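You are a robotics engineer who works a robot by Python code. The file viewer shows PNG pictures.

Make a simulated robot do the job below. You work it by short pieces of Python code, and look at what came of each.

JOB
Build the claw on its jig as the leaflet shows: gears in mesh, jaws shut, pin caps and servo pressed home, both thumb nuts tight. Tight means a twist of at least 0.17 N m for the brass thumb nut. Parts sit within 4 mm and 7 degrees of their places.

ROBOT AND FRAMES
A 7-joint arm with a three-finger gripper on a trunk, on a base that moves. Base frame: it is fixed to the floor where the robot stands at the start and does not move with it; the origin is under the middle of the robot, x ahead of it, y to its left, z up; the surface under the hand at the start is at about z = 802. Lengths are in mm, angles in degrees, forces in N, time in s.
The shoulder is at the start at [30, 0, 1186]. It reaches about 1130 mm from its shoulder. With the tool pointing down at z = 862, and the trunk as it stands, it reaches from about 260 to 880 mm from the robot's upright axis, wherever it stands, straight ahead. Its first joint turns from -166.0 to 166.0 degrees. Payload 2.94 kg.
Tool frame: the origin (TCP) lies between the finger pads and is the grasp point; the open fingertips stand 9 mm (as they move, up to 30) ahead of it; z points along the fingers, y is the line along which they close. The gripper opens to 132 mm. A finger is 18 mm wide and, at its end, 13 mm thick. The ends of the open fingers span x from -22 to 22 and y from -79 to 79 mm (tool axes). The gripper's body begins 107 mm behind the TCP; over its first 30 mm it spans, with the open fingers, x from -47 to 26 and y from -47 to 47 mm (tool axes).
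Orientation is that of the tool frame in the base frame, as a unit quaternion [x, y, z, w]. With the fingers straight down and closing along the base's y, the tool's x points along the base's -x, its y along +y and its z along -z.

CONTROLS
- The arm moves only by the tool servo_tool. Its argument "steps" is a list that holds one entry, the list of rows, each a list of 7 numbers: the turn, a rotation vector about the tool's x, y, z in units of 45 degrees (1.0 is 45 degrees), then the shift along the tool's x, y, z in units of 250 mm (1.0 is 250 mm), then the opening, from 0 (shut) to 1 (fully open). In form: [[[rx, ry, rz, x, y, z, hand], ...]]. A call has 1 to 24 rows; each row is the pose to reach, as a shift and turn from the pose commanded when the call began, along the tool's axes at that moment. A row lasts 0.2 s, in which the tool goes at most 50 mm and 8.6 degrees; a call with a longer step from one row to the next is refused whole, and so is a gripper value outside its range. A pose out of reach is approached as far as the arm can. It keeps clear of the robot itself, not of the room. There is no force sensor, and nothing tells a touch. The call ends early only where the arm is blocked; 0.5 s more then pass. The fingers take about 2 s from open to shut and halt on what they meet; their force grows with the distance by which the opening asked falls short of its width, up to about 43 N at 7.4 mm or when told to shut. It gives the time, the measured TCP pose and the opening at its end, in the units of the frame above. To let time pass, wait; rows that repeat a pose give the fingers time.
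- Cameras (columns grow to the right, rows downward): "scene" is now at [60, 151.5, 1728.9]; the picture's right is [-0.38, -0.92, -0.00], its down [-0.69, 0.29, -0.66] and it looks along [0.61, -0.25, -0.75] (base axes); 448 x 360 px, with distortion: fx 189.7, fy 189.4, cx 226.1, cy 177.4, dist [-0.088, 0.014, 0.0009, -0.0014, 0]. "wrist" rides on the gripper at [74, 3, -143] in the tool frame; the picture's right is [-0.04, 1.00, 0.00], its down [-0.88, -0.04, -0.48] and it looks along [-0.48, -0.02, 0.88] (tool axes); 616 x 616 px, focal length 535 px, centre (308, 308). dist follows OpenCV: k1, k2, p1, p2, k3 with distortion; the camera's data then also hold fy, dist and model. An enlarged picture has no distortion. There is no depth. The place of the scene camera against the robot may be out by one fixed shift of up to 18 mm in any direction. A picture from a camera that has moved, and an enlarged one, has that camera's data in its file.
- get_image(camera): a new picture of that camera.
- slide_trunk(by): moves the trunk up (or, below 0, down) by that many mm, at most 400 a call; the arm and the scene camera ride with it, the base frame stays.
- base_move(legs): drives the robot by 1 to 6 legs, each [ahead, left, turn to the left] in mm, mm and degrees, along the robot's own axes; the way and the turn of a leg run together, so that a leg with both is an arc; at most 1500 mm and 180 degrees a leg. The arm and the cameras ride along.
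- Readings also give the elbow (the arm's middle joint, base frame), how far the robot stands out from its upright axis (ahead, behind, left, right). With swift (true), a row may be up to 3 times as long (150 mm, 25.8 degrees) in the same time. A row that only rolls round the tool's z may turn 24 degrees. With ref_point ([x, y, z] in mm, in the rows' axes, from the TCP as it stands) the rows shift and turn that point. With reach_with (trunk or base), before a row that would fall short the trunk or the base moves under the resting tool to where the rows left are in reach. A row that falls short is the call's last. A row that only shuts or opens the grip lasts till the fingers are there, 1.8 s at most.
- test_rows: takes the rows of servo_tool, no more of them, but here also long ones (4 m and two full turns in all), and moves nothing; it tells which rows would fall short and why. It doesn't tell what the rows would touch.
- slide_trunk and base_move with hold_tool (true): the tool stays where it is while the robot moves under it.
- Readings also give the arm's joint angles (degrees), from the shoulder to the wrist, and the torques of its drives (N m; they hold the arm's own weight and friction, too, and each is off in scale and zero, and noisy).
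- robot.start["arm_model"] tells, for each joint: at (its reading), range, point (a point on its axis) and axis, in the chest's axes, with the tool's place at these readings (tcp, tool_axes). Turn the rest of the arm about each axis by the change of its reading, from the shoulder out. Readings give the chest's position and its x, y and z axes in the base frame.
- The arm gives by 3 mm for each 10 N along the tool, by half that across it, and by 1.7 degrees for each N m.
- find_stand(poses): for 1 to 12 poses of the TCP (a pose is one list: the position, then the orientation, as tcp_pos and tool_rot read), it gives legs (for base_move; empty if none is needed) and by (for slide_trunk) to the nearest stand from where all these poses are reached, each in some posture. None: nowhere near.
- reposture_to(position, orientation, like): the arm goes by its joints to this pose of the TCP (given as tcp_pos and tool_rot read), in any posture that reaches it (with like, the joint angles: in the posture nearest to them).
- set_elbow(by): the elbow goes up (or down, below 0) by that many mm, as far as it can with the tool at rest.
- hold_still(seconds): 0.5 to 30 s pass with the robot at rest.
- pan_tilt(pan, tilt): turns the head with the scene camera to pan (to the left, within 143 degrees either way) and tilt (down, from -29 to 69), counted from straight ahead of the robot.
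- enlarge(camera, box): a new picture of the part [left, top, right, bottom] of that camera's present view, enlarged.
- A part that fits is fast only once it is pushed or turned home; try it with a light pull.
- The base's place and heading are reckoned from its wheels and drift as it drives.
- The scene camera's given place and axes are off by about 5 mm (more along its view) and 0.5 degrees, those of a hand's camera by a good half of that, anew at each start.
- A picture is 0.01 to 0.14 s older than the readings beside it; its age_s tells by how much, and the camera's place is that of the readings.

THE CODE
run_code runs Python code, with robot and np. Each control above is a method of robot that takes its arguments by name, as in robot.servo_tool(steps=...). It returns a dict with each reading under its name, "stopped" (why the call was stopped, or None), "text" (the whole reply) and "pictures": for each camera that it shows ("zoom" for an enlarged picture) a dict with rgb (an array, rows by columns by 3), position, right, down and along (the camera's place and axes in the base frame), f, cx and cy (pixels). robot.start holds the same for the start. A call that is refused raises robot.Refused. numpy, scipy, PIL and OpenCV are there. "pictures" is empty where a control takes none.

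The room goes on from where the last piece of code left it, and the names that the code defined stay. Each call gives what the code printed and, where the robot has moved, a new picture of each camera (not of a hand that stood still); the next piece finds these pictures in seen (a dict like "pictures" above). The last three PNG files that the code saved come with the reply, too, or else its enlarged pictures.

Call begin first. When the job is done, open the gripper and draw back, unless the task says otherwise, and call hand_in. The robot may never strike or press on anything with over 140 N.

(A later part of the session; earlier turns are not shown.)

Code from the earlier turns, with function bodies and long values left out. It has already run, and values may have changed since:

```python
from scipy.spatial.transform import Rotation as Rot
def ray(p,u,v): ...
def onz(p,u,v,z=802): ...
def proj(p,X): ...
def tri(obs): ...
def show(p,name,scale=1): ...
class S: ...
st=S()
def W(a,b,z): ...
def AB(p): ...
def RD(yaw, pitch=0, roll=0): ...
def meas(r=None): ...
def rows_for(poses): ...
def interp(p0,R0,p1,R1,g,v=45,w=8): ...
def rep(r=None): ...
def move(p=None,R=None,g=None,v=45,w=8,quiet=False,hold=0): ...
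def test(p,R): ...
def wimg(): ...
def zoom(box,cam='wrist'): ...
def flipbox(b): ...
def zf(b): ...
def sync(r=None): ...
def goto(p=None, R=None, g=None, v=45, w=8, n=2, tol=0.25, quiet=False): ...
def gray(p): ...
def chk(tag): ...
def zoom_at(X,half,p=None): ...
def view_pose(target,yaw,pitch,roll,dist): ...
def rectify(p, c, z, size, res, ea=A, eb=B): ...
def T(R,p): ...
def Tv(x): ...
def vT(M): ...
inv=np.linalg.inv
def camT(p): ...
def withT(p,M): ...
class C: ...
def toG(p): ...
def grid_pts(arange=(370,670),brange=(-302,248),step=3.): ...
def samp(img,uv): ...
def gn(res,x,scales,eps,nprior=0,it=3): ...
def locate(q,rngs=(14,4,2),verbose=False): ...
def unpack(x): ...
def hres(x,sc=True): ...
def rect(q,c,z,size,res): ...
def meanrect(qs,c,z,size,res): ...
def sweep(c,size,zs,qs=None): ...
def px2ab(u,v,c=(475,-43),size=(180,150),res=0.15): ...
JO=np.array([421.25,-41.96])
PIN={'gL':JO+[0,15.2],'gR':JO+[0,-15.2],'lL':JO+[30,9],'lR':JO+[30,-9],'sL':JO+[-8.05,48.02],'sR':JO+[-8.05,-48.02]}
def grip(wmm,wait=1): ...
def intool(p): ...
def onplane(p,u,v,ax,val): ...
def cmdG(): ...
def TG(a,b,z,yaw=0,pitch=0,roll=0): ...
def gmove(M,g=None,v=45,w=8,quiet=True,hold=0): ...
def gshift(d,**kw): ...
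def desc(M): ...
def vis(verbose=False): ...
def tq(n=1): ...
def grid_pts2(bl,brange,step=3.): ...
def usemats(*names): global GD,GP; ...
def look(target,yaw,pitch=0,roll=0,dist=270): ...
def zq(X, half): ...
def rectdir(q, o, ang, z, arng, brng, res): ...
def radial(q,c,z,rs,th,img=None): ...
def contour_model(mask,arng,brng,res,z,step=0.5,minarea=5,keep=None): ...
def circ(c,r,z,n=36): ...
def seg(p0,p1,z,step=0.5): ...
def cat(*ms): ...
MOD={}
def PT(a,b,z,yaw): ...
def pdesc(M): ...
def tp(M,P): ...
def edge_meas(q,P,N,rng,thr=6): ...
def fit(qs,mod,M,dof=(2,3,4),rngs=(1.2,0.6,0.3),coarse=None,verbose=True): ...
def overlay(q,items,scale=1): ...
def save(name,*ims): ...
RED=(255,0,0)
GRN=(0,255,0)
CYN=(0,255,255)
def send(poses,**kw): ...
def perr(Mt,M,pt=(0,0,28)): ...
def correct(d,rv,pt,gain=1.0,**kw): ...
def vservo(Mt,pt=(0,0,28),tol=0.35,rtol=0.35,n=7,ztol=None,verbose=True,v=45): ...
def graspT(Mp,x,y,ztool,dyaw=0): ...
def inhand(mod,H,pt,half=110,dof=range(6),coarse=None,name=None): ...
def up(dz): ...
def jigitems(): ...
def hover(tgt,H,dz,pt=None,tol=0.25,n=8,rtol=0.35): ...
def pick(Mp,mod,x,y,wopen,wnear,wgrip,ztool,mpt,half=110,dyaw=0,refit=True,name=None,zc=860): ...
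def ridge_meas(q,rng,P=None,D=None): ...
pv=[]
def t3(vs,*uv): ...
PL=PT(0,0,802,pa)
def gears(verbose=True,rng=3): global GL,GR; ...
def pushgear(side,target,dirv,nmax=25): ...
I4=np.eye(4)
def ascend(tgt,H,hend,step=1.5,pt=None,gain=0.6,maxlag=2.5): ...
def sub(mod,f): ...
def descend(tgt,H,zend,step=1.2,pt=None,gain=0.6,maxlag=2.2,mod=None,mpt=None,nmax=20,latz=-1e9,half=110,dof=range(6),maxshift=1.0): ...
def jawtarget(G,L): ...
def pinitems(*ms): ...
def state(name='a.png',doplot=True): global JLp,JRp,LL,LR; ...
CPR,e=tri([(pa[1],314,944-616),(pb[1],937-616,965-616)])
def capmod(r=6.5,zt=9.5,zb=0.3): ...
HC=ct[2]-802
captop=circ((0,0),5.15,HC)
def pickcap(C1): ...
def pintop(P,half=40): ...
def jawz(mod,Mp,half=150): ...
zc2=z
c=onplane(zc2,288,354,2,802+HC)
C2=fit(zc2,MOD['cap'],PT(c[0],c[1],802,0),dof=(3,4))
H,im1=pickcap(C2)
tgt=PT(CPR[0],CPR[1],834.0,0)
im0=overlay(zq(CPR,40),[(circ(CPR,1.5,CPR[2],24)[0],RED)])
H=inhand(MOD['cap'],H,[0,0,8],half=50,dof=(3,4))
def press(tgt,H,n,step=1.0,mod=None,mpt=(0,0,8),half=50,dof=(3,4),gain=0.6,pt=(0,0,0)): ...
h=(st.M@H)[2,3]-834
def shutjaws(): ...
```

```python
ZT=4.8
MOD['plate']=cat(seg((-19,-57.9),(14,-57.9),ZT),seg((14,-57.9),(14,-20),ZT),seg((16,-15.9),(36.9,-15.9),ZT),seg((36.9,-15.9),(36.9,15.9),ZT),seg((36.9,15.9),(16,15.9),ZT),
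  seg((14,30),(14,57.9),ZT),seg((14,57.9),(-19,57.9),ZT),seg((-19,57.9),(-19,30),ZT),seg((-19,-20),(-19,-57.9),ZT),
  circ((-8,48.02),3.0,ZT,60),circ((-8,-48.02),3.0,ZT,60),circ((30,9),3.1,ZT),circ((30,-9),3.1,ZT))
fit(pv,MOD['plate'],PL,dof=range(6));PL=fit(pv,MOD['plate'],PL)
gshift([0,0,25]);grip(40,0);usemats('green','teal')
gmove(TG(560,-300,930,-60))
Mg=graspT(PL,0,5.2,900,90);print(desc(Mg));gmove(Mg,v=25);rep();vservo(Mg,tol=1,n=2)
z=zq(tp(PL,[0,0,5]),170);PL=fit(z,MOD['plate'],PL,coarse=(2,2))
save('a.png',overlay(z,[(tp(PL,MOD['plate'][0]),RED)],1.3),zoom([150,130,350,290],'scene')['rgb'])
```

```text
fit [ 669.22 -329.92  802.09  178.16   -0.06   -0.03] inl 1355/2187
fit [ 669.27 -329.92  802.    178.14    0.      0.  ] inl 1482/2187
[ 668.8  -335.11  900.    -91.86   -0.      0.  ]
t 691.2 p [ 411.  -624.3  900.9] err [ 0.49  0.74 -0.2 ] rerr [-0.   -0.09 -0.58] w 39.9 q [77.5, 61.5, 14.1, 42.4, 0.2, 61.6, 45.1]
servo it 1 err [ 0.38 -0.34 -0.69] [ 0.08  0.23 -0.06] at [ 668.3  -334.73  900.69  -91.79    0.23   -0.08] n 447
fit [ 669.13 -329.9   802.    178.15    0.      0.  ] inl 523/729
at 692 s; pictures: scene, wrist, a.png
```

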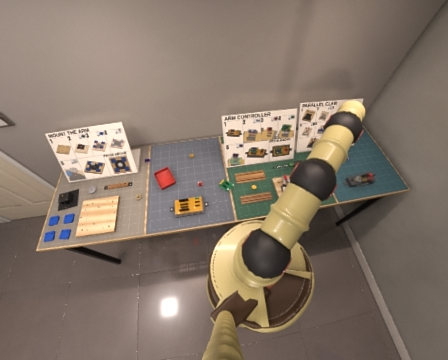

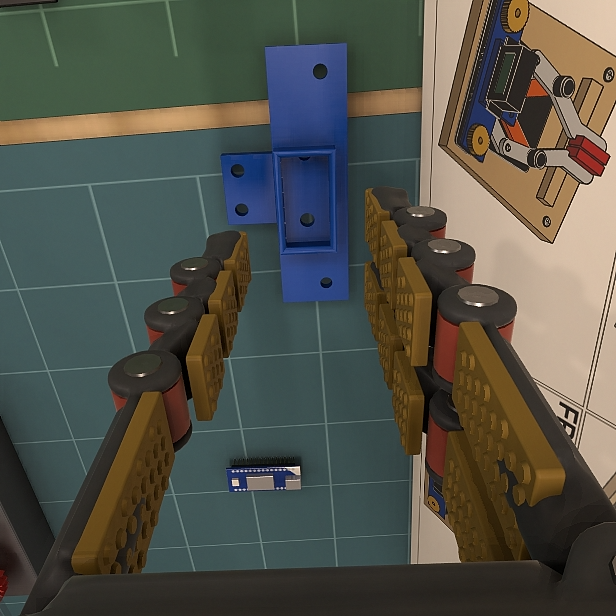

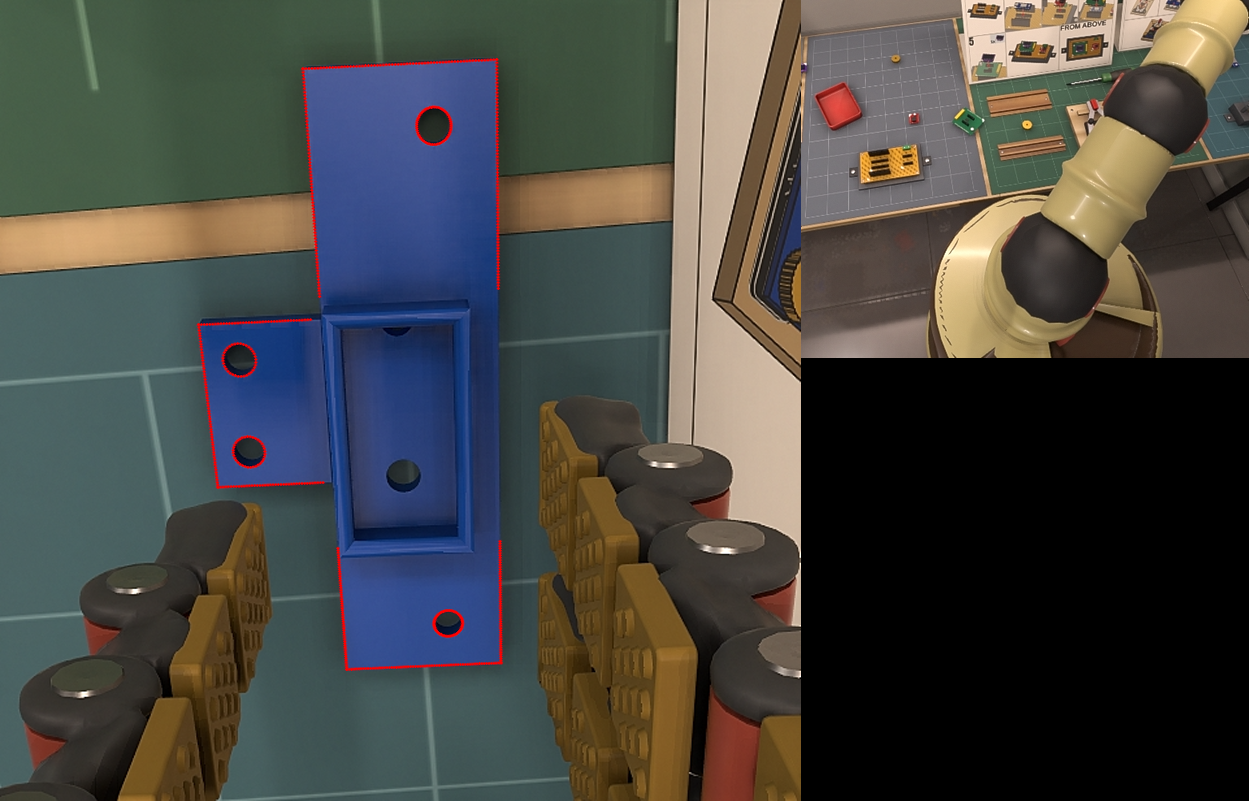

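```python
Mb=inv(C.GB)@graspT(PL,0,5.2,836,90);print(test(Mb[:3,3],Rot.from_matrix(Mb[:3,:3])))
MOD['plateH']=sub(MOD['plate'],lambda p:p[1]<-20 or (p[1]>40 and -12<p[0]<12))
H=pick(PL,MOD['plateH'],0,5.2,38,29,20,837.3,[0,-8,5],half=200,dyaw=90,name='a.png',zc=870)
H0=H.copy()
gshift([0,0,10],v=5);gshift([-20,0,75],v=20)
H=inhand(MOD['plateH'],H,[0,-8,5],half=200,dof=(2,3,4),name='b.png');H6=inhand(MOD['plateH'],H,[0,-8,5],half=200)
```

```text
every row is in reach
servo it 2 err [-0.08  0.62 -0.23] [ 0.01 -0.04  0.18] at [ 668.76 -335.7   870.23  -92.03   -0.04   -0.01] n 332
fit [ 669.13 -329.93  802.    178.15    0.      0.  ] inl 255/382
servo it 2 err [-0.19 -0.24 -0.49] [-0.01 -0.04  0.18] at [ 668.87 -334.88  840.99  -92.03   -0.04    0.01] n 243
down [ 668.78 -334.36  837.75  -92.03   -0.05    0.02]
grip 28.8 26.7
fit [ 669.67 -329.45  802.    177.96    0.      0.  ] inl 250/382
in hand [  4.91   0.14  35.39 -89.98   0.     0.2 ]
fit [ 649.73 -329.06  888.47  177.95    0.      0.08] inl 219/382
in hand [  4.87   0.15  35.39 -89.99   0.     0.2 ]
fit [ 649.74 -328.94  888.8   177.98    0.18    0.37] inl 253/382
in hand [  5.     0.16  35.06 -90.01   0.3    0.36]
at 704 s; pictures: scene, wrist, a.png, b.png
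```

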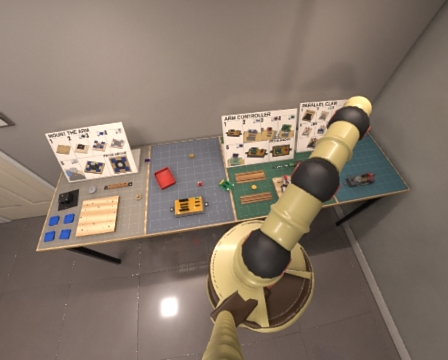

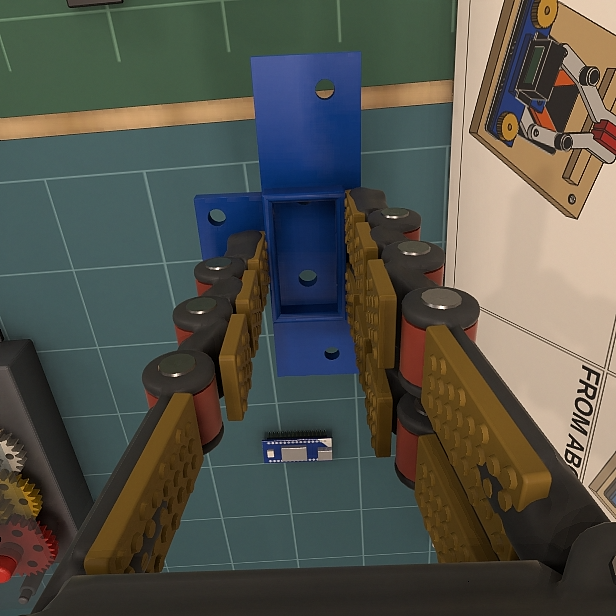

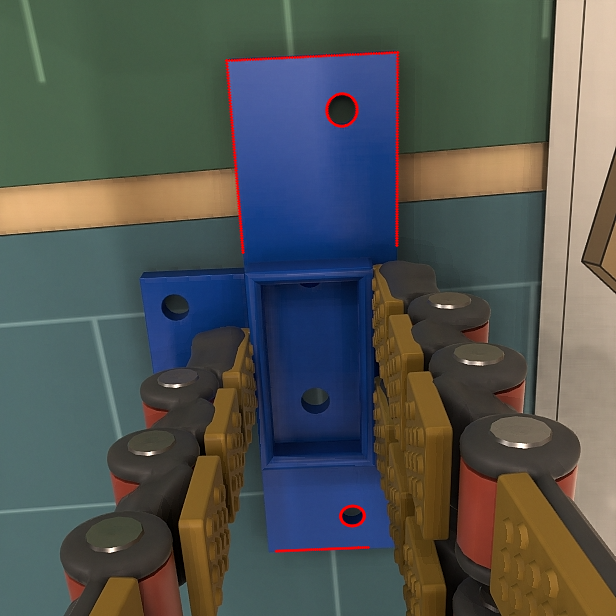

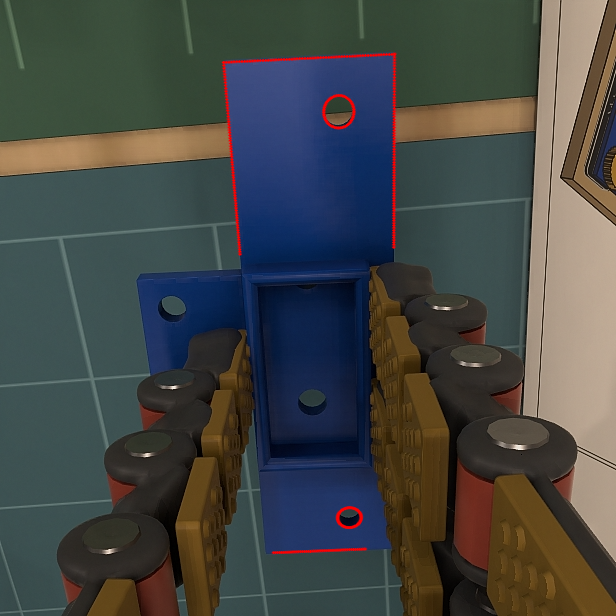

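```python
gmove(TG(540,-300,945,-80),v=30);gmove(TG(480,-220,945,10),v=30);usemats('green')
tgt=PT(JO[0]-0.03,JO[1],828.1,0)
gmove(up(65)@tgt@inv(H),v=30);rep()
hover(tgt,H,28,tol=1,n=3,pt=[-8,0,0])
H=inhand(MOD['plateH'],H,[0,-8,5],half=200,dof=(2,3,4))
hover(tgt,H,12.5,tol=0.3,n=8,pt=[-8,0,0],rtol=0.2)
H=inhand(MOD['plateH'],H,[0,-8,5],half=200,dof=(2,3,4))
print(tp(st.Mp,[[-8,48.02,0],[-8,-48.02,0]]),PIN['sL'],PIN['sR'])
save('a.png',overlay(st.z,[(tp(st.Mp,MOD['plateH'][0]),RED)]+jigitems(),1.5))
```

```text
t 711.1 p [ 348.7 -242.3  929. ] err [ 1.15  0.59 -0.22] rerr [ 0.1  -0.15 -0.35] w 26.7 q [74.3, 5.1, 42.1, 107.5, 0.3, 25.4, -134.0]
servo it 2 err [-0.4   0.55  0.13] [ 0.15 -0.18 -0.21] at [421.98 -37.51 891.32  90.22  -0.38  -0.16] n 231
fit [421.62 -42.46 855.95   0.21   0.18   0.15] inl 205/382
in hand [  4.85   0.15  35.39 -89.99   0.     0.2 ]
servo it 2 err [ 0.1   0.14 -0.36] [0.02 0.16 0.01] at [421.29 -37.23 876.37  90.    -0.03  -0.02] n 187
fit [421.1  -42.07 840.98   0.01  -0.16   0.02] inl 233/382
in hand [  4.82   0.17  35.39 -90.02   0.     0.2 ]
[[413.09   5.95 840.94]
 [413.11 -90.09 840.97]] [413.2    6.06] [413.2  -89.98]
at 715 s; pictures: scene, wrist, a.png
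```

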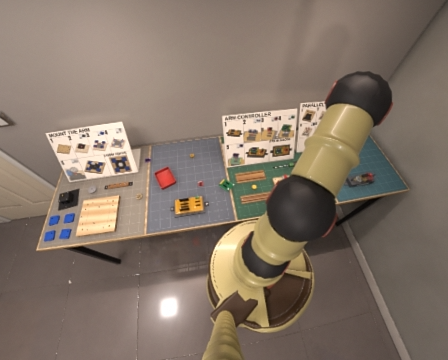

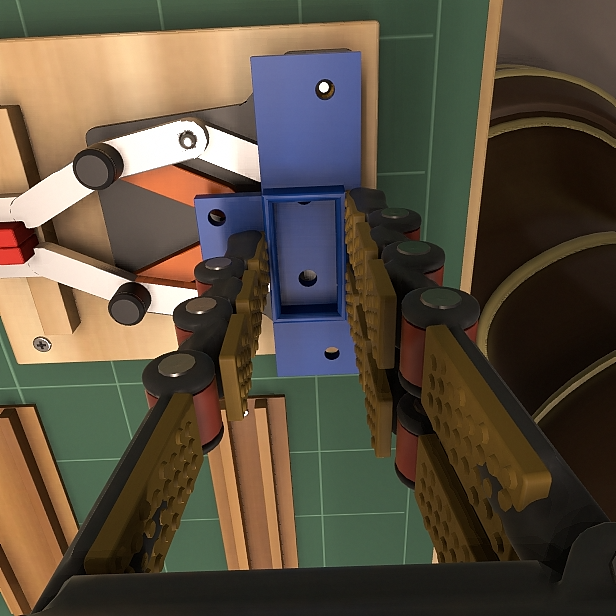

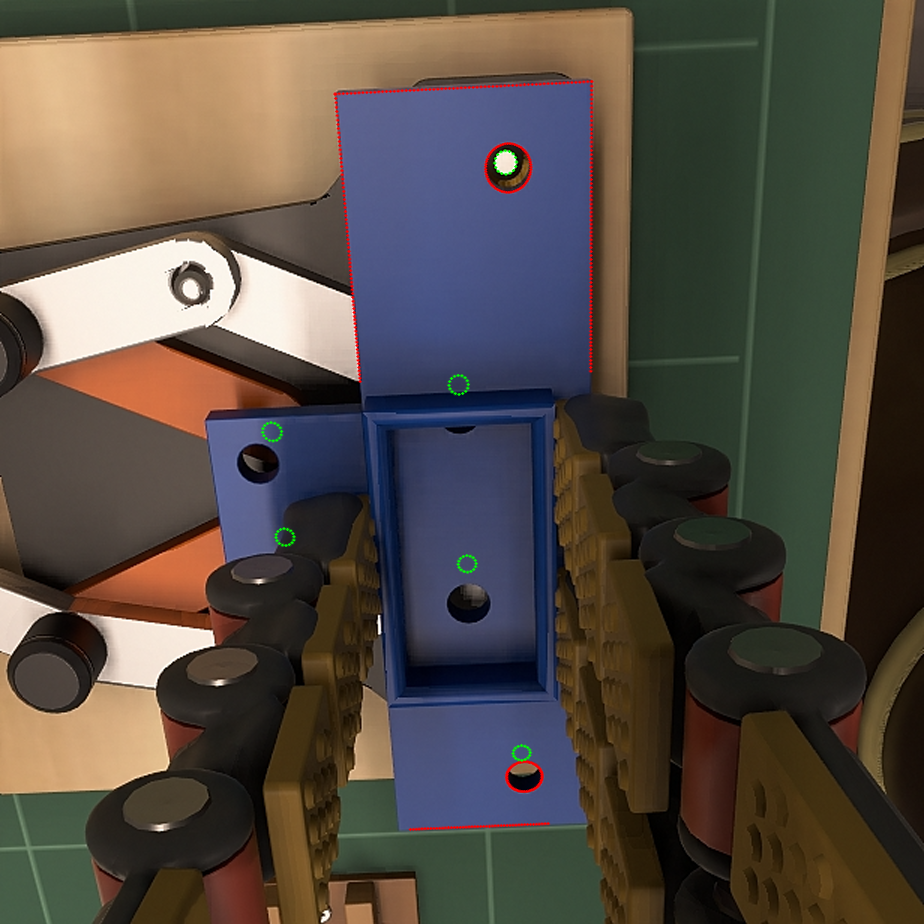

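```python
ok=descend(tgt,H,-0.2,step=1.1,pt=[-8,0,0],mod=MOD['plateH'],mpt=[0,-8,5],half=200,dof=(2,3,4),gain=0.5,maxlag=2.2)
save('a.png',overlay(st.z,[(tp(st.Mp,MOD['plateH'][0]),RED)]+jigitems(),1.5))
```

```text
h 10.92 lat [-0.23  0.28] lag -0.84 shift [ 0.02 -0.02  0.  ] ang [-0.03 -0.14 -0.01] [-22.19 -17.76  -6.61  -0.43]
h 10.23 lat [0.57 0.3 ] lag -0.43 shift [ 0.   -0.01  0.  ] ang [-0.02 -0.17 -0.01] [-22.03 -17.66  -6.73  -0.25]
h 8.35 lat [0.06 0.37] lag -1.21 shift [ 0.01 -0.03  0.  ] ang [-0.04 -0.17 -0.02] [-22.07 -17.78  -6.32  -0.25]
h 7.91 lat [ 0.61 -0.74] lag -0.55 shift [ 0.01 -0.03  0.  ] ang [-0.04 -0.15 -0.02] [-22.3 -17.7  -6.6  -0.3]
h 6.23 lat [0.39 0.54] lag -1.13 shift [0.   0.02 0.  ] ang [-0.02 -0.16 -0.02] [-22.09 -17.82  -7.09  -0.36]
h 4.92 lat [-0.18 -0.17] lag -1.33 shift [-0.   -0.02 -0.  ] ang [-0.01 -0.15 -0.01] [-21.93 -17.35  -6.69  -0.42]
h 4.18 lat [-0.32  0.66] lag -0.97 shift [ 0.   -0.05 -0.  ] ang [-0.01 -0.16 -0.03] [-22.25 -18.21  -7.04  -0.46]
h 3.48 lat [0.26 0.65] lag -0.58 shift [ 0.02 -0.03  0.  ] ang [-0.04 -0.18  0.  ] [-23.01 -17.63  -6.3   -0.45]
h 2.72 lat [-0.11 -0.03] lag -0.23 shift [-0.01 -0.05 -0.  ] ang [ 0.02 -0.17  0.02] [-22.57 -17.82  -6.04  -0.31]
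h 0.89 lat [-0.32  0.13] lag -0.96 shift [0.01 0.06 0.  ] ang [ 0.04 -0.16 -0.01] [-22.56 -17.94  -6.12  -0.4 ]
h 0.42 lat [0.44 0.02] lag -0.34 shift [ 0.02 -0.04  0.  ] ang [-0.01 -0.18 -0.01] [-21.7  -17.85  -6.6   -0.22]
h 0.34 lat [ 0.19 -0.54] lag 0.19 shift [ 0.03 -0.09  0.  ] ang [-0.01 -0.13 -0.03] [-20.78 -17.43  -6.44  -0.17]
h 0.30 lat [ 0.18 -0.54] lag 0.69 shift [ 0.02 -0.09 -0.  ] ang [ 0.   -0.07 -0.05] [-19.8  -16.8   -6.21  -0.44]
h 0.31 lat [ 0.17 -0.03] lag 1.21 shift [ 0.02 -0.05 -0.  ] ang [-0.02 -0.06 -0.05] [-19.81 -16.72  -6.3   -0.5 ]
h 0.29 lat [0.15 0.39] lag 1.70 shift [ 0.01 -0.06 -0.  ] ang [-0.05 -0.04 -0.05] [-19.07 -15.82  -6.38  -0.67]
h 0.29 lat [0.15 0.4 ] lag 2.19 shift [ 0.01 -0.05 -0.  ] ang [-0.05 -0.02 -0.05] [-18.98 -16.01  -6.08  -0.83]
h 0.30 lat [-0.47  0.18] lag 2.69 shift [-0.01  0.    0.  ] ang [ 0.03  0.07 -0.05] [-19.68 -15.46  -6.36  -0.9 ]
resistance
at 724 s; pictures: scene, wrist, a.png
```

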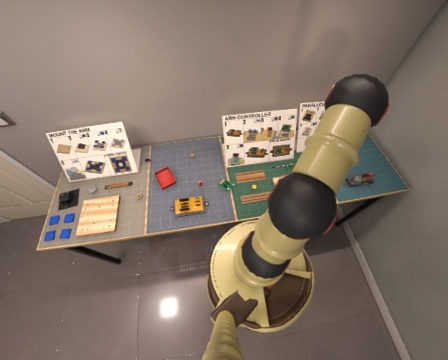

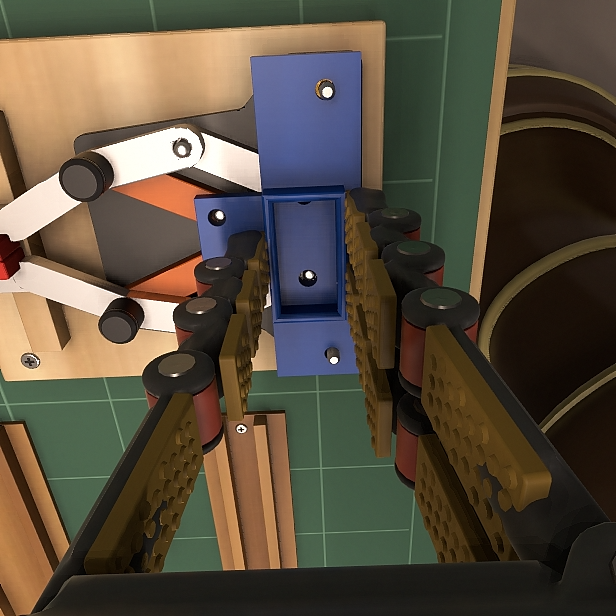

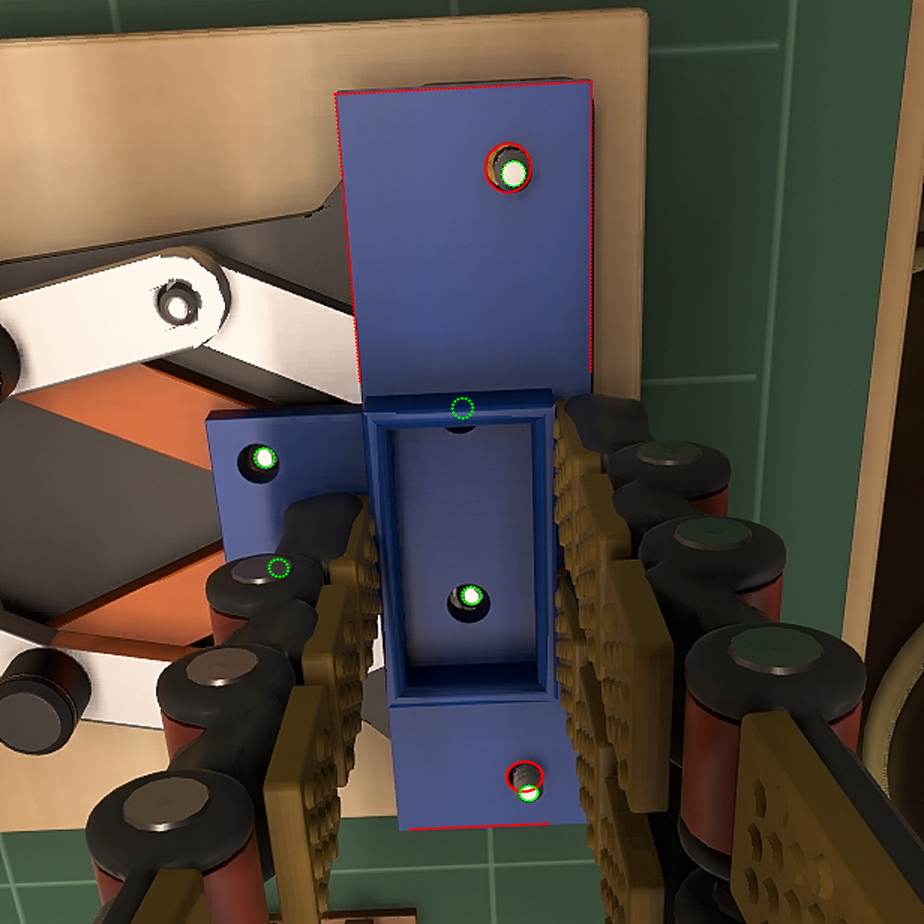

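```python
gshift([0,0,2.3],hold=1);print(grip(34,1));gshift([0,0,16],v=4);gshift([0,0,30],v=15);grip(100,0)
vs=[]
for yaw,pitch in [(60,0),(0,-15)]:
    look([*(JO+[10,0]),832],yaw,pitch,0,260);vs.append(zq([*(JO+[5,0]),833],140))
PLp=fit(vs,MOD['plate'],tgt,dof=range(6))
save('a.png',*[overlay(z,[(tp(PLp,MOD['plate'][0]),RED)]+jigitems()) for z in vs])
gshift([0,0,20]);grip(70,0);nv=[]
for yaw,pitch in [(-40,0),(0,-24),(50,0)]:
    look([527,130,812],yaw,pitch,0,260);nv.append(zq([527,130,810],50))
save('b.png',*[g['rgb'] for g in nv])
```

```text
33.5
loc n 530 rms 0.06 d [ 0.08 -0.08  0.02  0.16 -0.17 -0.59]
loc n 310 rms 0.09 d [ 0.03 -0.03  0.05  0.34 -0.76 -0.17]
fit [421.62 -41.52 828.84  -0.     1.08  -0.07] inl 931/1458
loc n 452 rms 0.08 d [-0.03 -0.05  0.04 -0.76  0.68 -0.41]
loc n 331 rms 0.07 d [-0.12 -0.07  0.09 -0.31 -0.38 -0.55]
loc n 423 rms 0.08 d [-0.01  0.02  0.02 -0.76  0.28 -0.16]
at 742 s; pictures: scene, wrist, a.png, b.png
```

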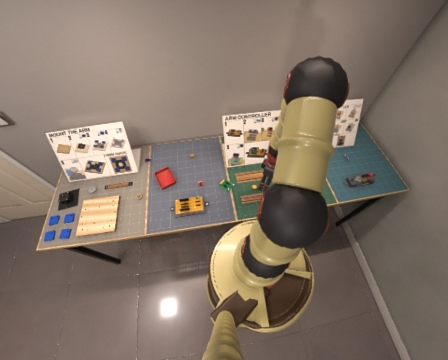

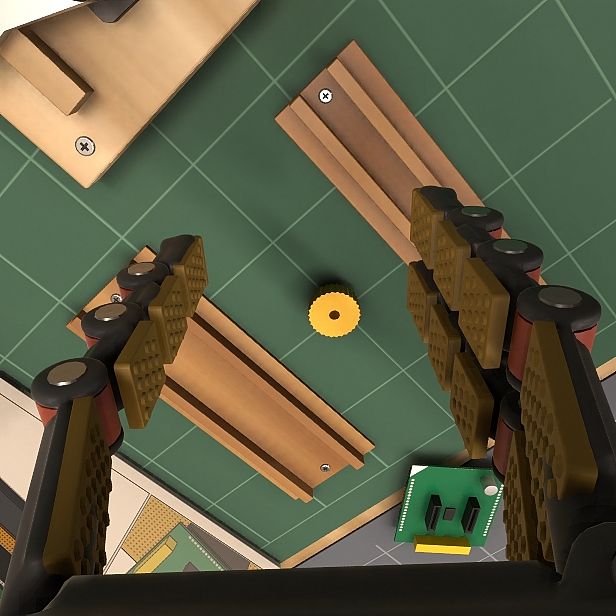

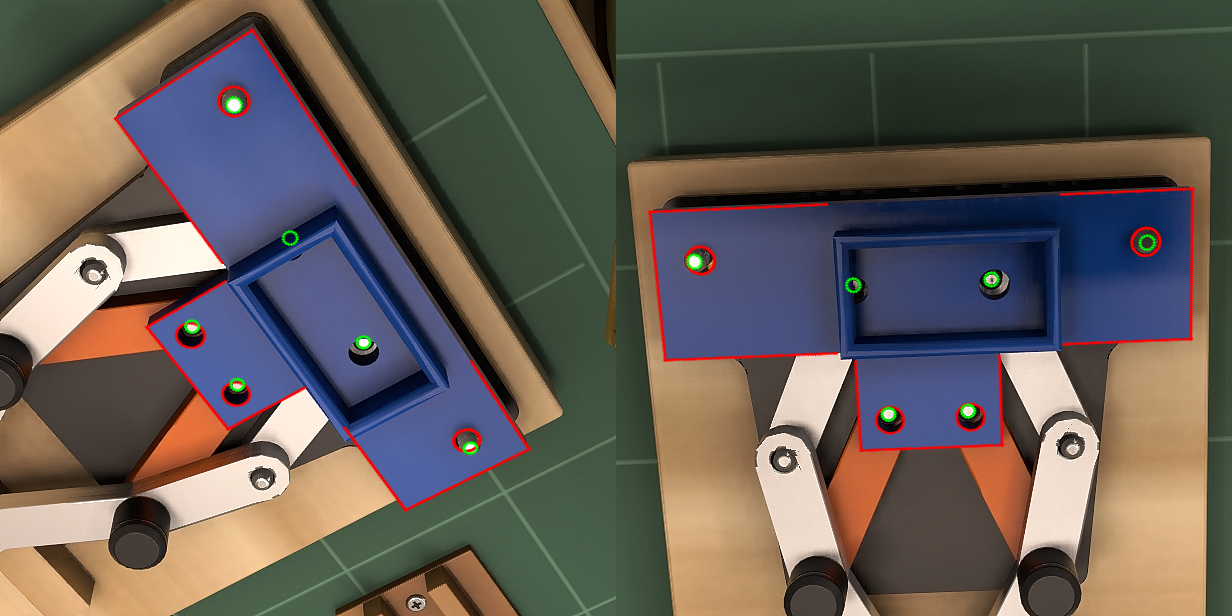

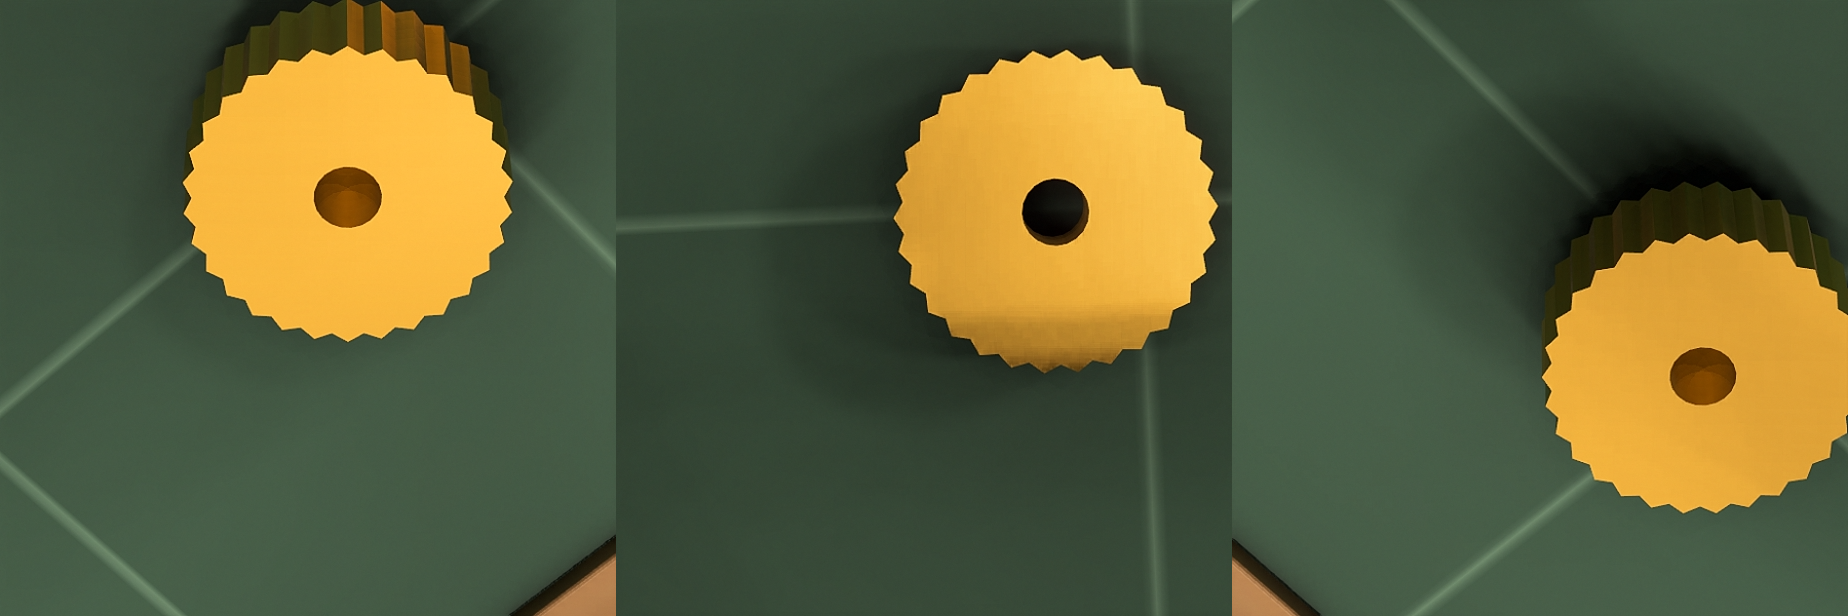

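```python
nt=t3(nv,(348,197),(1055.5,212),(1703,376))
sc=((nt-nv[1]['position'])@nv[1]['along'])/nv[1]['f'];print('R',(1218-894)/2*sc,'hole',(1089-1022)/2*sc)
X,e=tri([(vs[0],336,222),(vs[1],1058-616,228)]);print(X-np.r_[JO,0],e)
X,e=tri([(vs[0],229,283),(vs[1],841-616,358)]);print(X-np.r_[JO,0],e)
for nm,(u0,v0),(u1,v1) in [('near right',(336,222),(835,238)),('near left',(448,388),(1059,229)),('far left',(349,438),(1061,352)),('far right',(229,283),(841,358))]:
    X,e=tri([(vs[0],u0,v0),(vs[1],u1-616,v1)]);print(nm,X-np.r_[JO,0],e)
imn=rectdir(nv[1],nt,0,nt[2],(-16,16),(-16,16),0.04)
th=np.radians(np.arange(0,360,0.25));rs=np.arange(0,16,0.02)
img=nv[1]['rgb'].astype(np.float32);pr=radial(nv[1],nt,nt[2],rs,th,img[...,0]-img[...,2])>60
ro=rs[len(rs)-1-pr[:,::-1].argmax(1)];f=np.fft.fft(ro-ro.mean());k=np.abs(f[:100]).argmax();print(ro.min(),ro.max(),k,np.degrees(-np.angle(f[k]))/k)
```

```text
[519.89 140.82 815.9 ] [0.02, 0.02, 0.0]
R 12.488084244633834 hole 2.582412482686626
[ 14.4   43.15 685.45] [3.42, 3.42]
[ 13.5  -17.83 841.32] [0.01, 0.01]
near right [-12.39 -17.49 841.41] [0.02, 0.02]
near left [-12.26  29.17 841.37] [0.0, 0.0]
far left [ 13.7   29.24 840.3 ] [0.69, 0.69]
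far right [ 13.5  -17.83 841.32] [0.01, 0.01]
11.82 12.52 30 5.453325160000424
at 742 s; pictures: none, as the robot has not moved
```

```python
HN=13.9
segs=[]
for k in range(30):
    a0,a1,a2=np.radians([12*k-6,12*k,12*k+6]);pp=lambda r,a:np.array([r*np.cos(a),r*np.sin(a)])
    for p0,p1 in ((pp(11.8,a0),pp(12.53,a1)),(pp(12.53,a1),pp(11.8,a2))):
        t=(p1-p0)/np.linalg.norm(p1-p0)
        for s in (0.3,0.7): segs.append(([*(p0+s*(p1-p0)),HN],[t[1],-t[0],0]))
MOD['nut']=cat((np.array([s[0] for s in segs]),np.array([s[1] for s in segs])),circ((0,0),2.6,HN,72))
def fitnut(z,Mp,verbose=True,rng=1.2):
    Mp=fit(z,circ((0,0),2.6,HN,72),Mp,dof=(3,4),rngs=(rng,0.6,0.3),verbose=False)
    best=None
    for an in np.arange(-6,6,1.5):
        Mi=Mp@PT(0,0,0,an);P=tp(Mi,MOD['nut'][0]);ok,uv,n=edge_meas(z,P,MOD['nut'][1]@Mi[:3,:3].T,0.5)
        s=(ok&(np.abs(((proj(z,P)-uv)*n).sum(1))<0.1)).sum()
        if best is None or s>best[0]: best=(s,Mi)
    return fit(z,MOD['nut'],best[1],rngs=(0.4,0.25),verbose=verbose)
N1=fitnut(nv[1],PT(nt[0],nt[1],802,5.45))
def picknut(N,yaw):
    grip(38,0);Ng=PT(*N[:3,3],yaw);Mg=graspT(Ng,0,-0.35,870);gmove(Mg);vservo(Mg,tol=0.7,n=3)
    z=zq(tp(N,[0,0,12]),70);N=fitnut(z,N);Ng=PT(*N[:3,3],yaw)
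    Mg=graspT(Ng,0,-0.35,839.8)
    descend(Mg,I4,6,step=12,pt=(0,0,28));descend(Mg,I4,0,step=3,pt=(0,0,28));vservo(Mg,tol=0.35,n=5,ztol=0.4)
    print(grip(27,1),grip(19.5,2));M=vis();z=zq(tp(N,[0,0,12]),70)
    Nc=fitnut(z,N);H=inv(M)@Nc;print(desc(M),pdesc(H))
    return H,overlay(z,[(tp(Nc,MOD['nut'][0]),(0,0,255))])
H,im1=picknut(N1,0)
gshift([0,0,12],v=5);gshift([0,0,65],v=25)
H=inhand(MOD['nut'],H,[0,0,12],half=70,dof=(2,3,4));inhand(MOD['nut'],H,[0,0,12],half=70)
def nuttgt(stud,H,yaw,z):
    # nut pose upright on the stud, with the tool at this yaw
    R=T(RD(yaw),[0,0,0])@H;return PT(stud[0],stud[1],z,pdesc(R)[3])
tgt=nuttgt(PIN['sL'],H,125,833.7)
gmove(up(40)@tgt@inv(H),v=30);rep()
hover(tgt,H,20,tol=0.8,n=3);hover(tgt,H,7,tol=0.25,n=8)
H=inhand(MOD['nut'],H,[0,0,12],half=70,dof=(2,3,4))
save('a.png',im1,overlay(st.z,[(tp(st.Mp,MOD['nut'][0]),(0,0,255))]+jigitems()))
```

```text
fit [519.89 140.82 802.     5.46   0.     0.  ] inl 189/192
servo it 3 err [0.21 0.19 0.16] [ 0.14  0.06 -0.13] at [519.65 140.05 869.84   0.13   0.06  -0.14] n 308
fit [519.94 140.82 802.     5.45   0.     0.  ] inl 171/192
h 17.70 lat [0.31 0.32] lag -0.34  [-22.29 -17.69  -6.09  -0.37]
h 6.13 lat [-0.51 -0.77] lag -0.21  [-22.75 -17.45  -5.75  -0.39]
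h 3.32 lat [0.27 0.64] lag 0.18  [-23.09 -17.56  -5.95  -0.45]
h 0.19 lat [0.08 0.71] lag 0.05  [-22.8  -17.12  -5.69  -0.49]
servo it 5 err [ 0.46 -0.15 -0.37] [ 0.17  0.06 -0.09] at [519.45 140.4  840.17   0.09   0.06  -0.17] n 246
27.1 24.0
fit [519.21 140.89 802.     5.26   0.     0.  ] inl 172/192
[519.1  140.18 840.05   0.08  -0.18  -0.1 ] [ -0.24   0.78  38.05 174.82   0.18  -0.1 ]
fit [518.94 141.41 879.27   5.29   0.     0.03] inl 162/192
in hand [ -0.24   0.79  38.05 174.8    0.18  -0.1 ]
fit [518.84 141.44 879.45   5.31   0.09  -0.11] inl 156/192
in hand [ -0.15   0.82  37.87 174.78   0.1   -0.24]
t 759.1 p [ 365.5 -200.8  912.4] err [ 2.57  0.74 -0.07] rerr [-0.44  0.31 -0.37] w 24.0 q [70.2, 2.2, 45.6, 111.2, -0.9, 20.3, -163.6]
servo it 1 err [ 0.22 -0.32 -0.48] [-0.14 -0.01 -0.2 ] at [413.64   6.6  892.23 125.2    0.18   0.05] n 179
servo it 8 err [ 0.34 -0.18  0.15] [-0.14  0.11  0.07] at [413.45   6.46 878.61 124.93   0.29   0.05] n 179
fit [412.86   6.24 840.55 130.12  -0.11  -0.14] inl 184/192
in hand [ -0.24   0.79  38.05 174.81   0.18  -0.1 ]
at 765 s; pictures: scene, wrist, a.png
```

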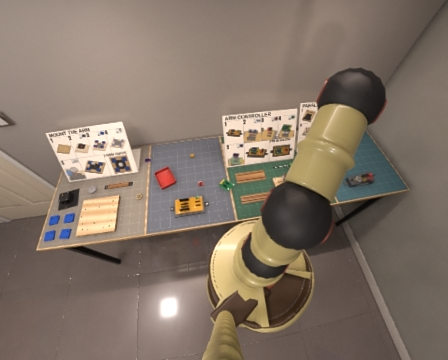

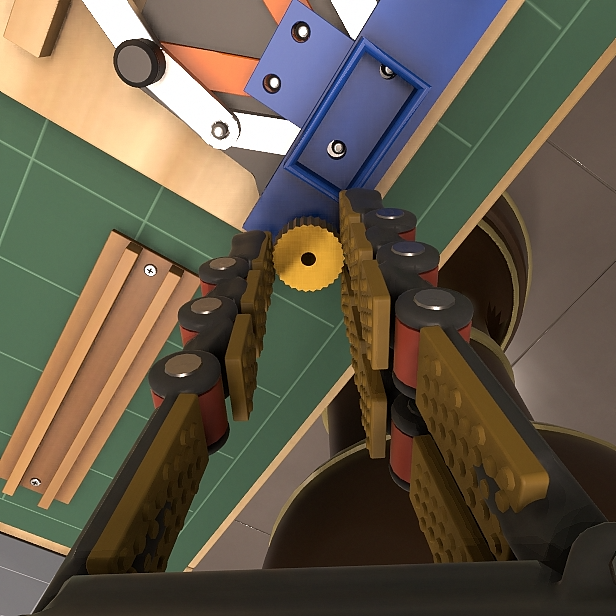

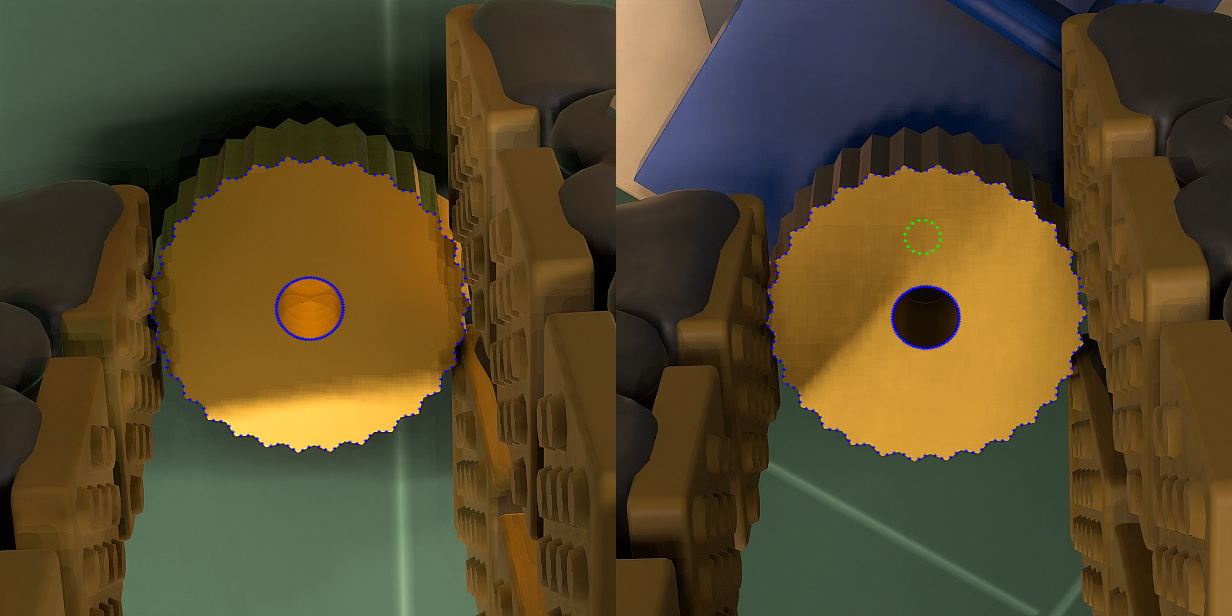

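```python
ok=descend(tgt,H,0,step=0.7,mod=MOD['nut'],mpt=[0,0,12],half=70,dof=(2,3,4),gain=0.5,maxlag=1.9)
print(desc(st.M),desc(cmdG()))
save('a.png',overlay(st.z,[(tp(st.Mp,MOD['nut'][0]),(0,0,255))]+jigitems()))
```

```text
h 6.31 lat [0.15 0.91] lag 0.15 shift [-0. -0. -0.] ang [130.13  -0.11  -0.14] [-19.5  -17.19  -6.72  -0.27]
h 5.57 lat [-0.45 -0.01] lag 0.11 shift [-0. -0. -0.] ang [130.13  -0.09  -0.13] [-20.42 -17.19  -6.08  -0.35]
h 4.90 lat [ 0.48 -0.15] lag 0.14 shift [ 0. -0. -0.] ang [130.12  -0.11  -0.15] [-20.35 -16.95  -6.04  -0.45]
h 4.11 lat [-0.29 -0.  ] lag 0.05 shift [-0. -0. -0.] ang [130.14   0.01  -0.2 ] [-21.   -17.58  -6.83  -0.84]
h 4.18 lat [-0.3   0.02] lag 0.82 shift [-0. -0. -0.] ang [130.13  -0.02  -0.18] [-20.05 -18.34  -7.17  -0.74]
h 2.87 lat [ 0.07 -0.09] lag 0.22 shift [ 0.04 -0.07 -0.  ] ang [130.11  -0.04  -0.19] [-19.68 -18.26  -7.7   -0.92]
h 2.86 lat [ 0.08 -0.08] lag 0.91 shift [ 0.04 -0.06 -0.  ] ang [130.11  -0.02  -0.19] [-20.39 -17.73  -7.36  -0.84]
h 2.86 lat [ 0.08 -0.08] lag 1.61 shift [ 0.04 -0.07 -0.  ] ang [130.12  -0.01  -0.18] [-18.37 -17.29  -6.93  -0.95]
h 2.86 lat [ 0.09 -0.08] lag 2.30 shift [ 0.04 -0.07 -0.  ] ang [130.13  -0.01  -0.19] [-17.58 -16.07  -7.07  -1.23]
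resistance
[413.77   6.33 874.61 124.95   0.19   0.1 ] [412.43   4.05 873.01 125.04   0.26   0.12]
at 769 s; pictures: scene, wrist, a.png
```

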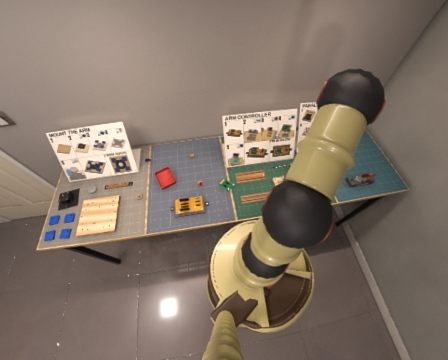

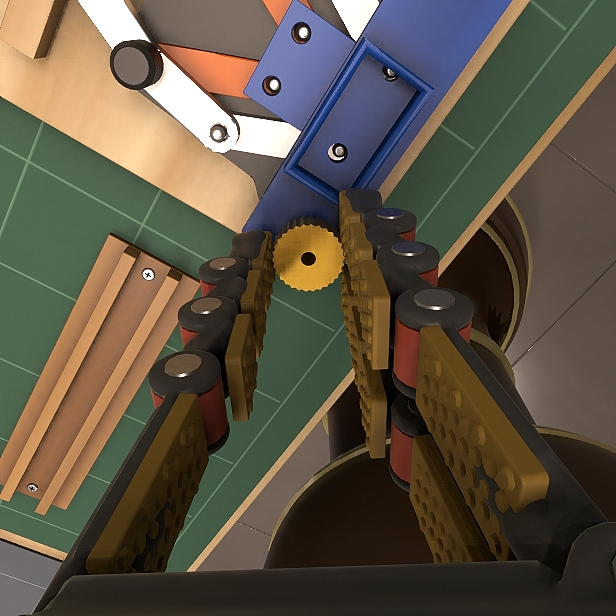

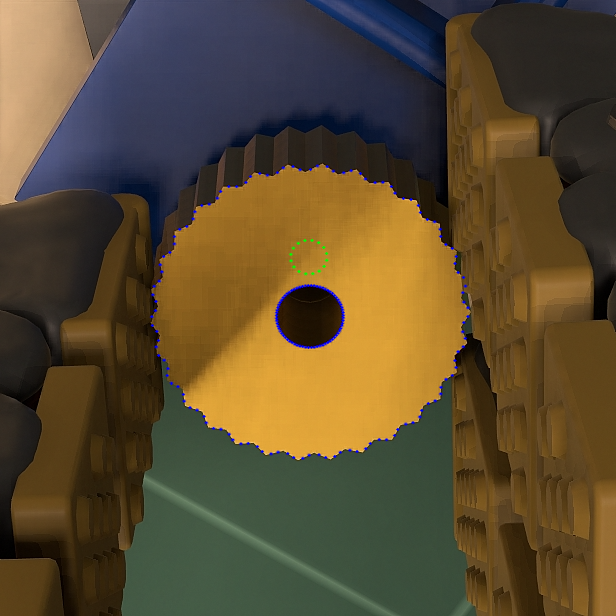

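```python
def turnstep(deg,H,dz=0,w=8):
    Mc=cmdG();c=tp(Mc,H[:3,3]);n=int(np.ceil(abs(deg)/w));ps=[]
    ax=Mc[:3,2]   # tool z points down, so a positive turn about it is clockwise from above
    for k in range(1,n+1):
        Mk=inv(C.GB)@T(Rot.from_rotvec(ax*np.radians(deg*k/n)),c+[0,0,dz*k/n])@T(np.eye(3),-c)@Mc
        ps.append((Mk[:3,3],Rot.from_matrix(Mk[:3,:3]),st.g))
    return send(ps+[ps[-1]])
def t7(n=3):
    v=[st.last['joint torques']]
    for i in range(n-1): v.append(robot.hold_still(seconds=0.5)['joint torques'])
    return np.mean(v,0)
def nutstat(H,stud,n=2):
    tt=t7(n);M=vis();Mp=M@H;z=zq(tp(Mp,[0,0,12]),70);Mn=fitnut(z,Mp,False,0.8);st.z=z;st.Mp=Mn
    slip=pdesc(inv(Mp)@Mn)[3];dyaw=(desc(M)[3]-desc(cmdG())[3]+180)%360-180
    print('yaw %.1f q7 %.0f h %.2f lat %s slip %.2f shift %s dyaw %.2f lagz %.2f t7 %.3f'%(desc(M)[3],st.last['joint angles'][6],Mp[2,3]-833.7,Mp[:2,3]-stud,slip,(Mn-Mp)[:2,3],dyaw,M[2,3]-cmdG()[2,3],tt[6]),tt[[0,1,2,3,4,5]],st.q['n'])
    return tt[6],slip,Mp[2,3]-833.7,dyaw
nutstat(H,PIN['sL'],4)
for i in range(8):
    turnstep(15,H);t,slip,h,dy=nutstat(H,PIN['sL'])
    if abs(t+0.1)>0.3 or abs(slip)>1.5: break
```

```text
yaw 125.0 q7 -166 h 2.85 lat [-0.08  0.08] slip -0.03 shift [ 0.04 -0.07] dyaw -0.08 lagz 1.60 t7 -0.068 [  1.11 -17.8  -16.12  -7.15  -0.05  -1.26] 171
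yaw 109.8 q7 -152 h 2.80 lat [-0.01  0.09] slip -0.04 shift [ 0.01 -0.  ] dyaw -0.28 lagz 1.55 t7 -0.085 [  2.55 -19.38 -17.06  -7.83  -0.18  -1.49] 290
yaw 94.8 q7 -136 h 2.67 lat [0.04 0.03] slip 0.07 shift [-0.01  0.07] dyaw -0.22 lagz 1.42 t7 -0.065 [  2.4  -19.01 -17.34  -7.51  -0.3   -1.38] 275
yaw 79.8 q7 -123 h 2.50 lat [0.07 0.06] slip 0.09 shift [0.02 0.13] dyaw -0.24 lagz 1.25 t7 -0.025 [  2.05 -19.04 -17.09  -7.93  -0.43  -1.42] 216
yaw 64.7 q7 -106 h 2.42 lat [ 0.09 -0.01] slip 0.15 shift [0.05 0.14] dyaw -0.32 lagz 1.16 t7 -0.075 [  2.67 -19.   -17.09  -7.77  -0.27  -1.31] 194
yaw 49.9 q7 -92 h 2.30 lat [0.11 0.01] slip 0.19 shift [0.11 0.14] dyaw -0.12 lagz 1.04 t7 -0.160 [  3.58 -18.55 -16.73  -6.44  -0.29  -0.84] 284
yaw 34.8 q7 -76 h 2.27 lat [ 0.09 -0.07] slip 0.21 shift [0.15 0.13] dyaw -0.22 lagz 1.01 t7 -0.070 [  2.2  -19.18 -17.06  -7.61  -0.34  -1.38] 281
yaw 20.0 q7 -63 h 2.18 lat [ 0.14 -0.03] slip 0.37 shift [0.22 0.12] dyaw -0.08 lagz 0.92 t7 0.005 [  2.52 -19.1  -16.97  -7.44  -0.38  -1.29] 290
yaw 4.8 q7 -48 h 2.11 lat [ 0.11 -0.06] slip 0.46 shift [0.27 0.07] dyaw -0.25 lagz 0.85 t7 -0.145 [  3.55 -18.98 -16.27  -6.44  -0.45  -0.93] 284
at 782 s; pictures: scene, wrist, 1907_zoom.png, 1911_zoom.png, 1915_zoom.png
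```

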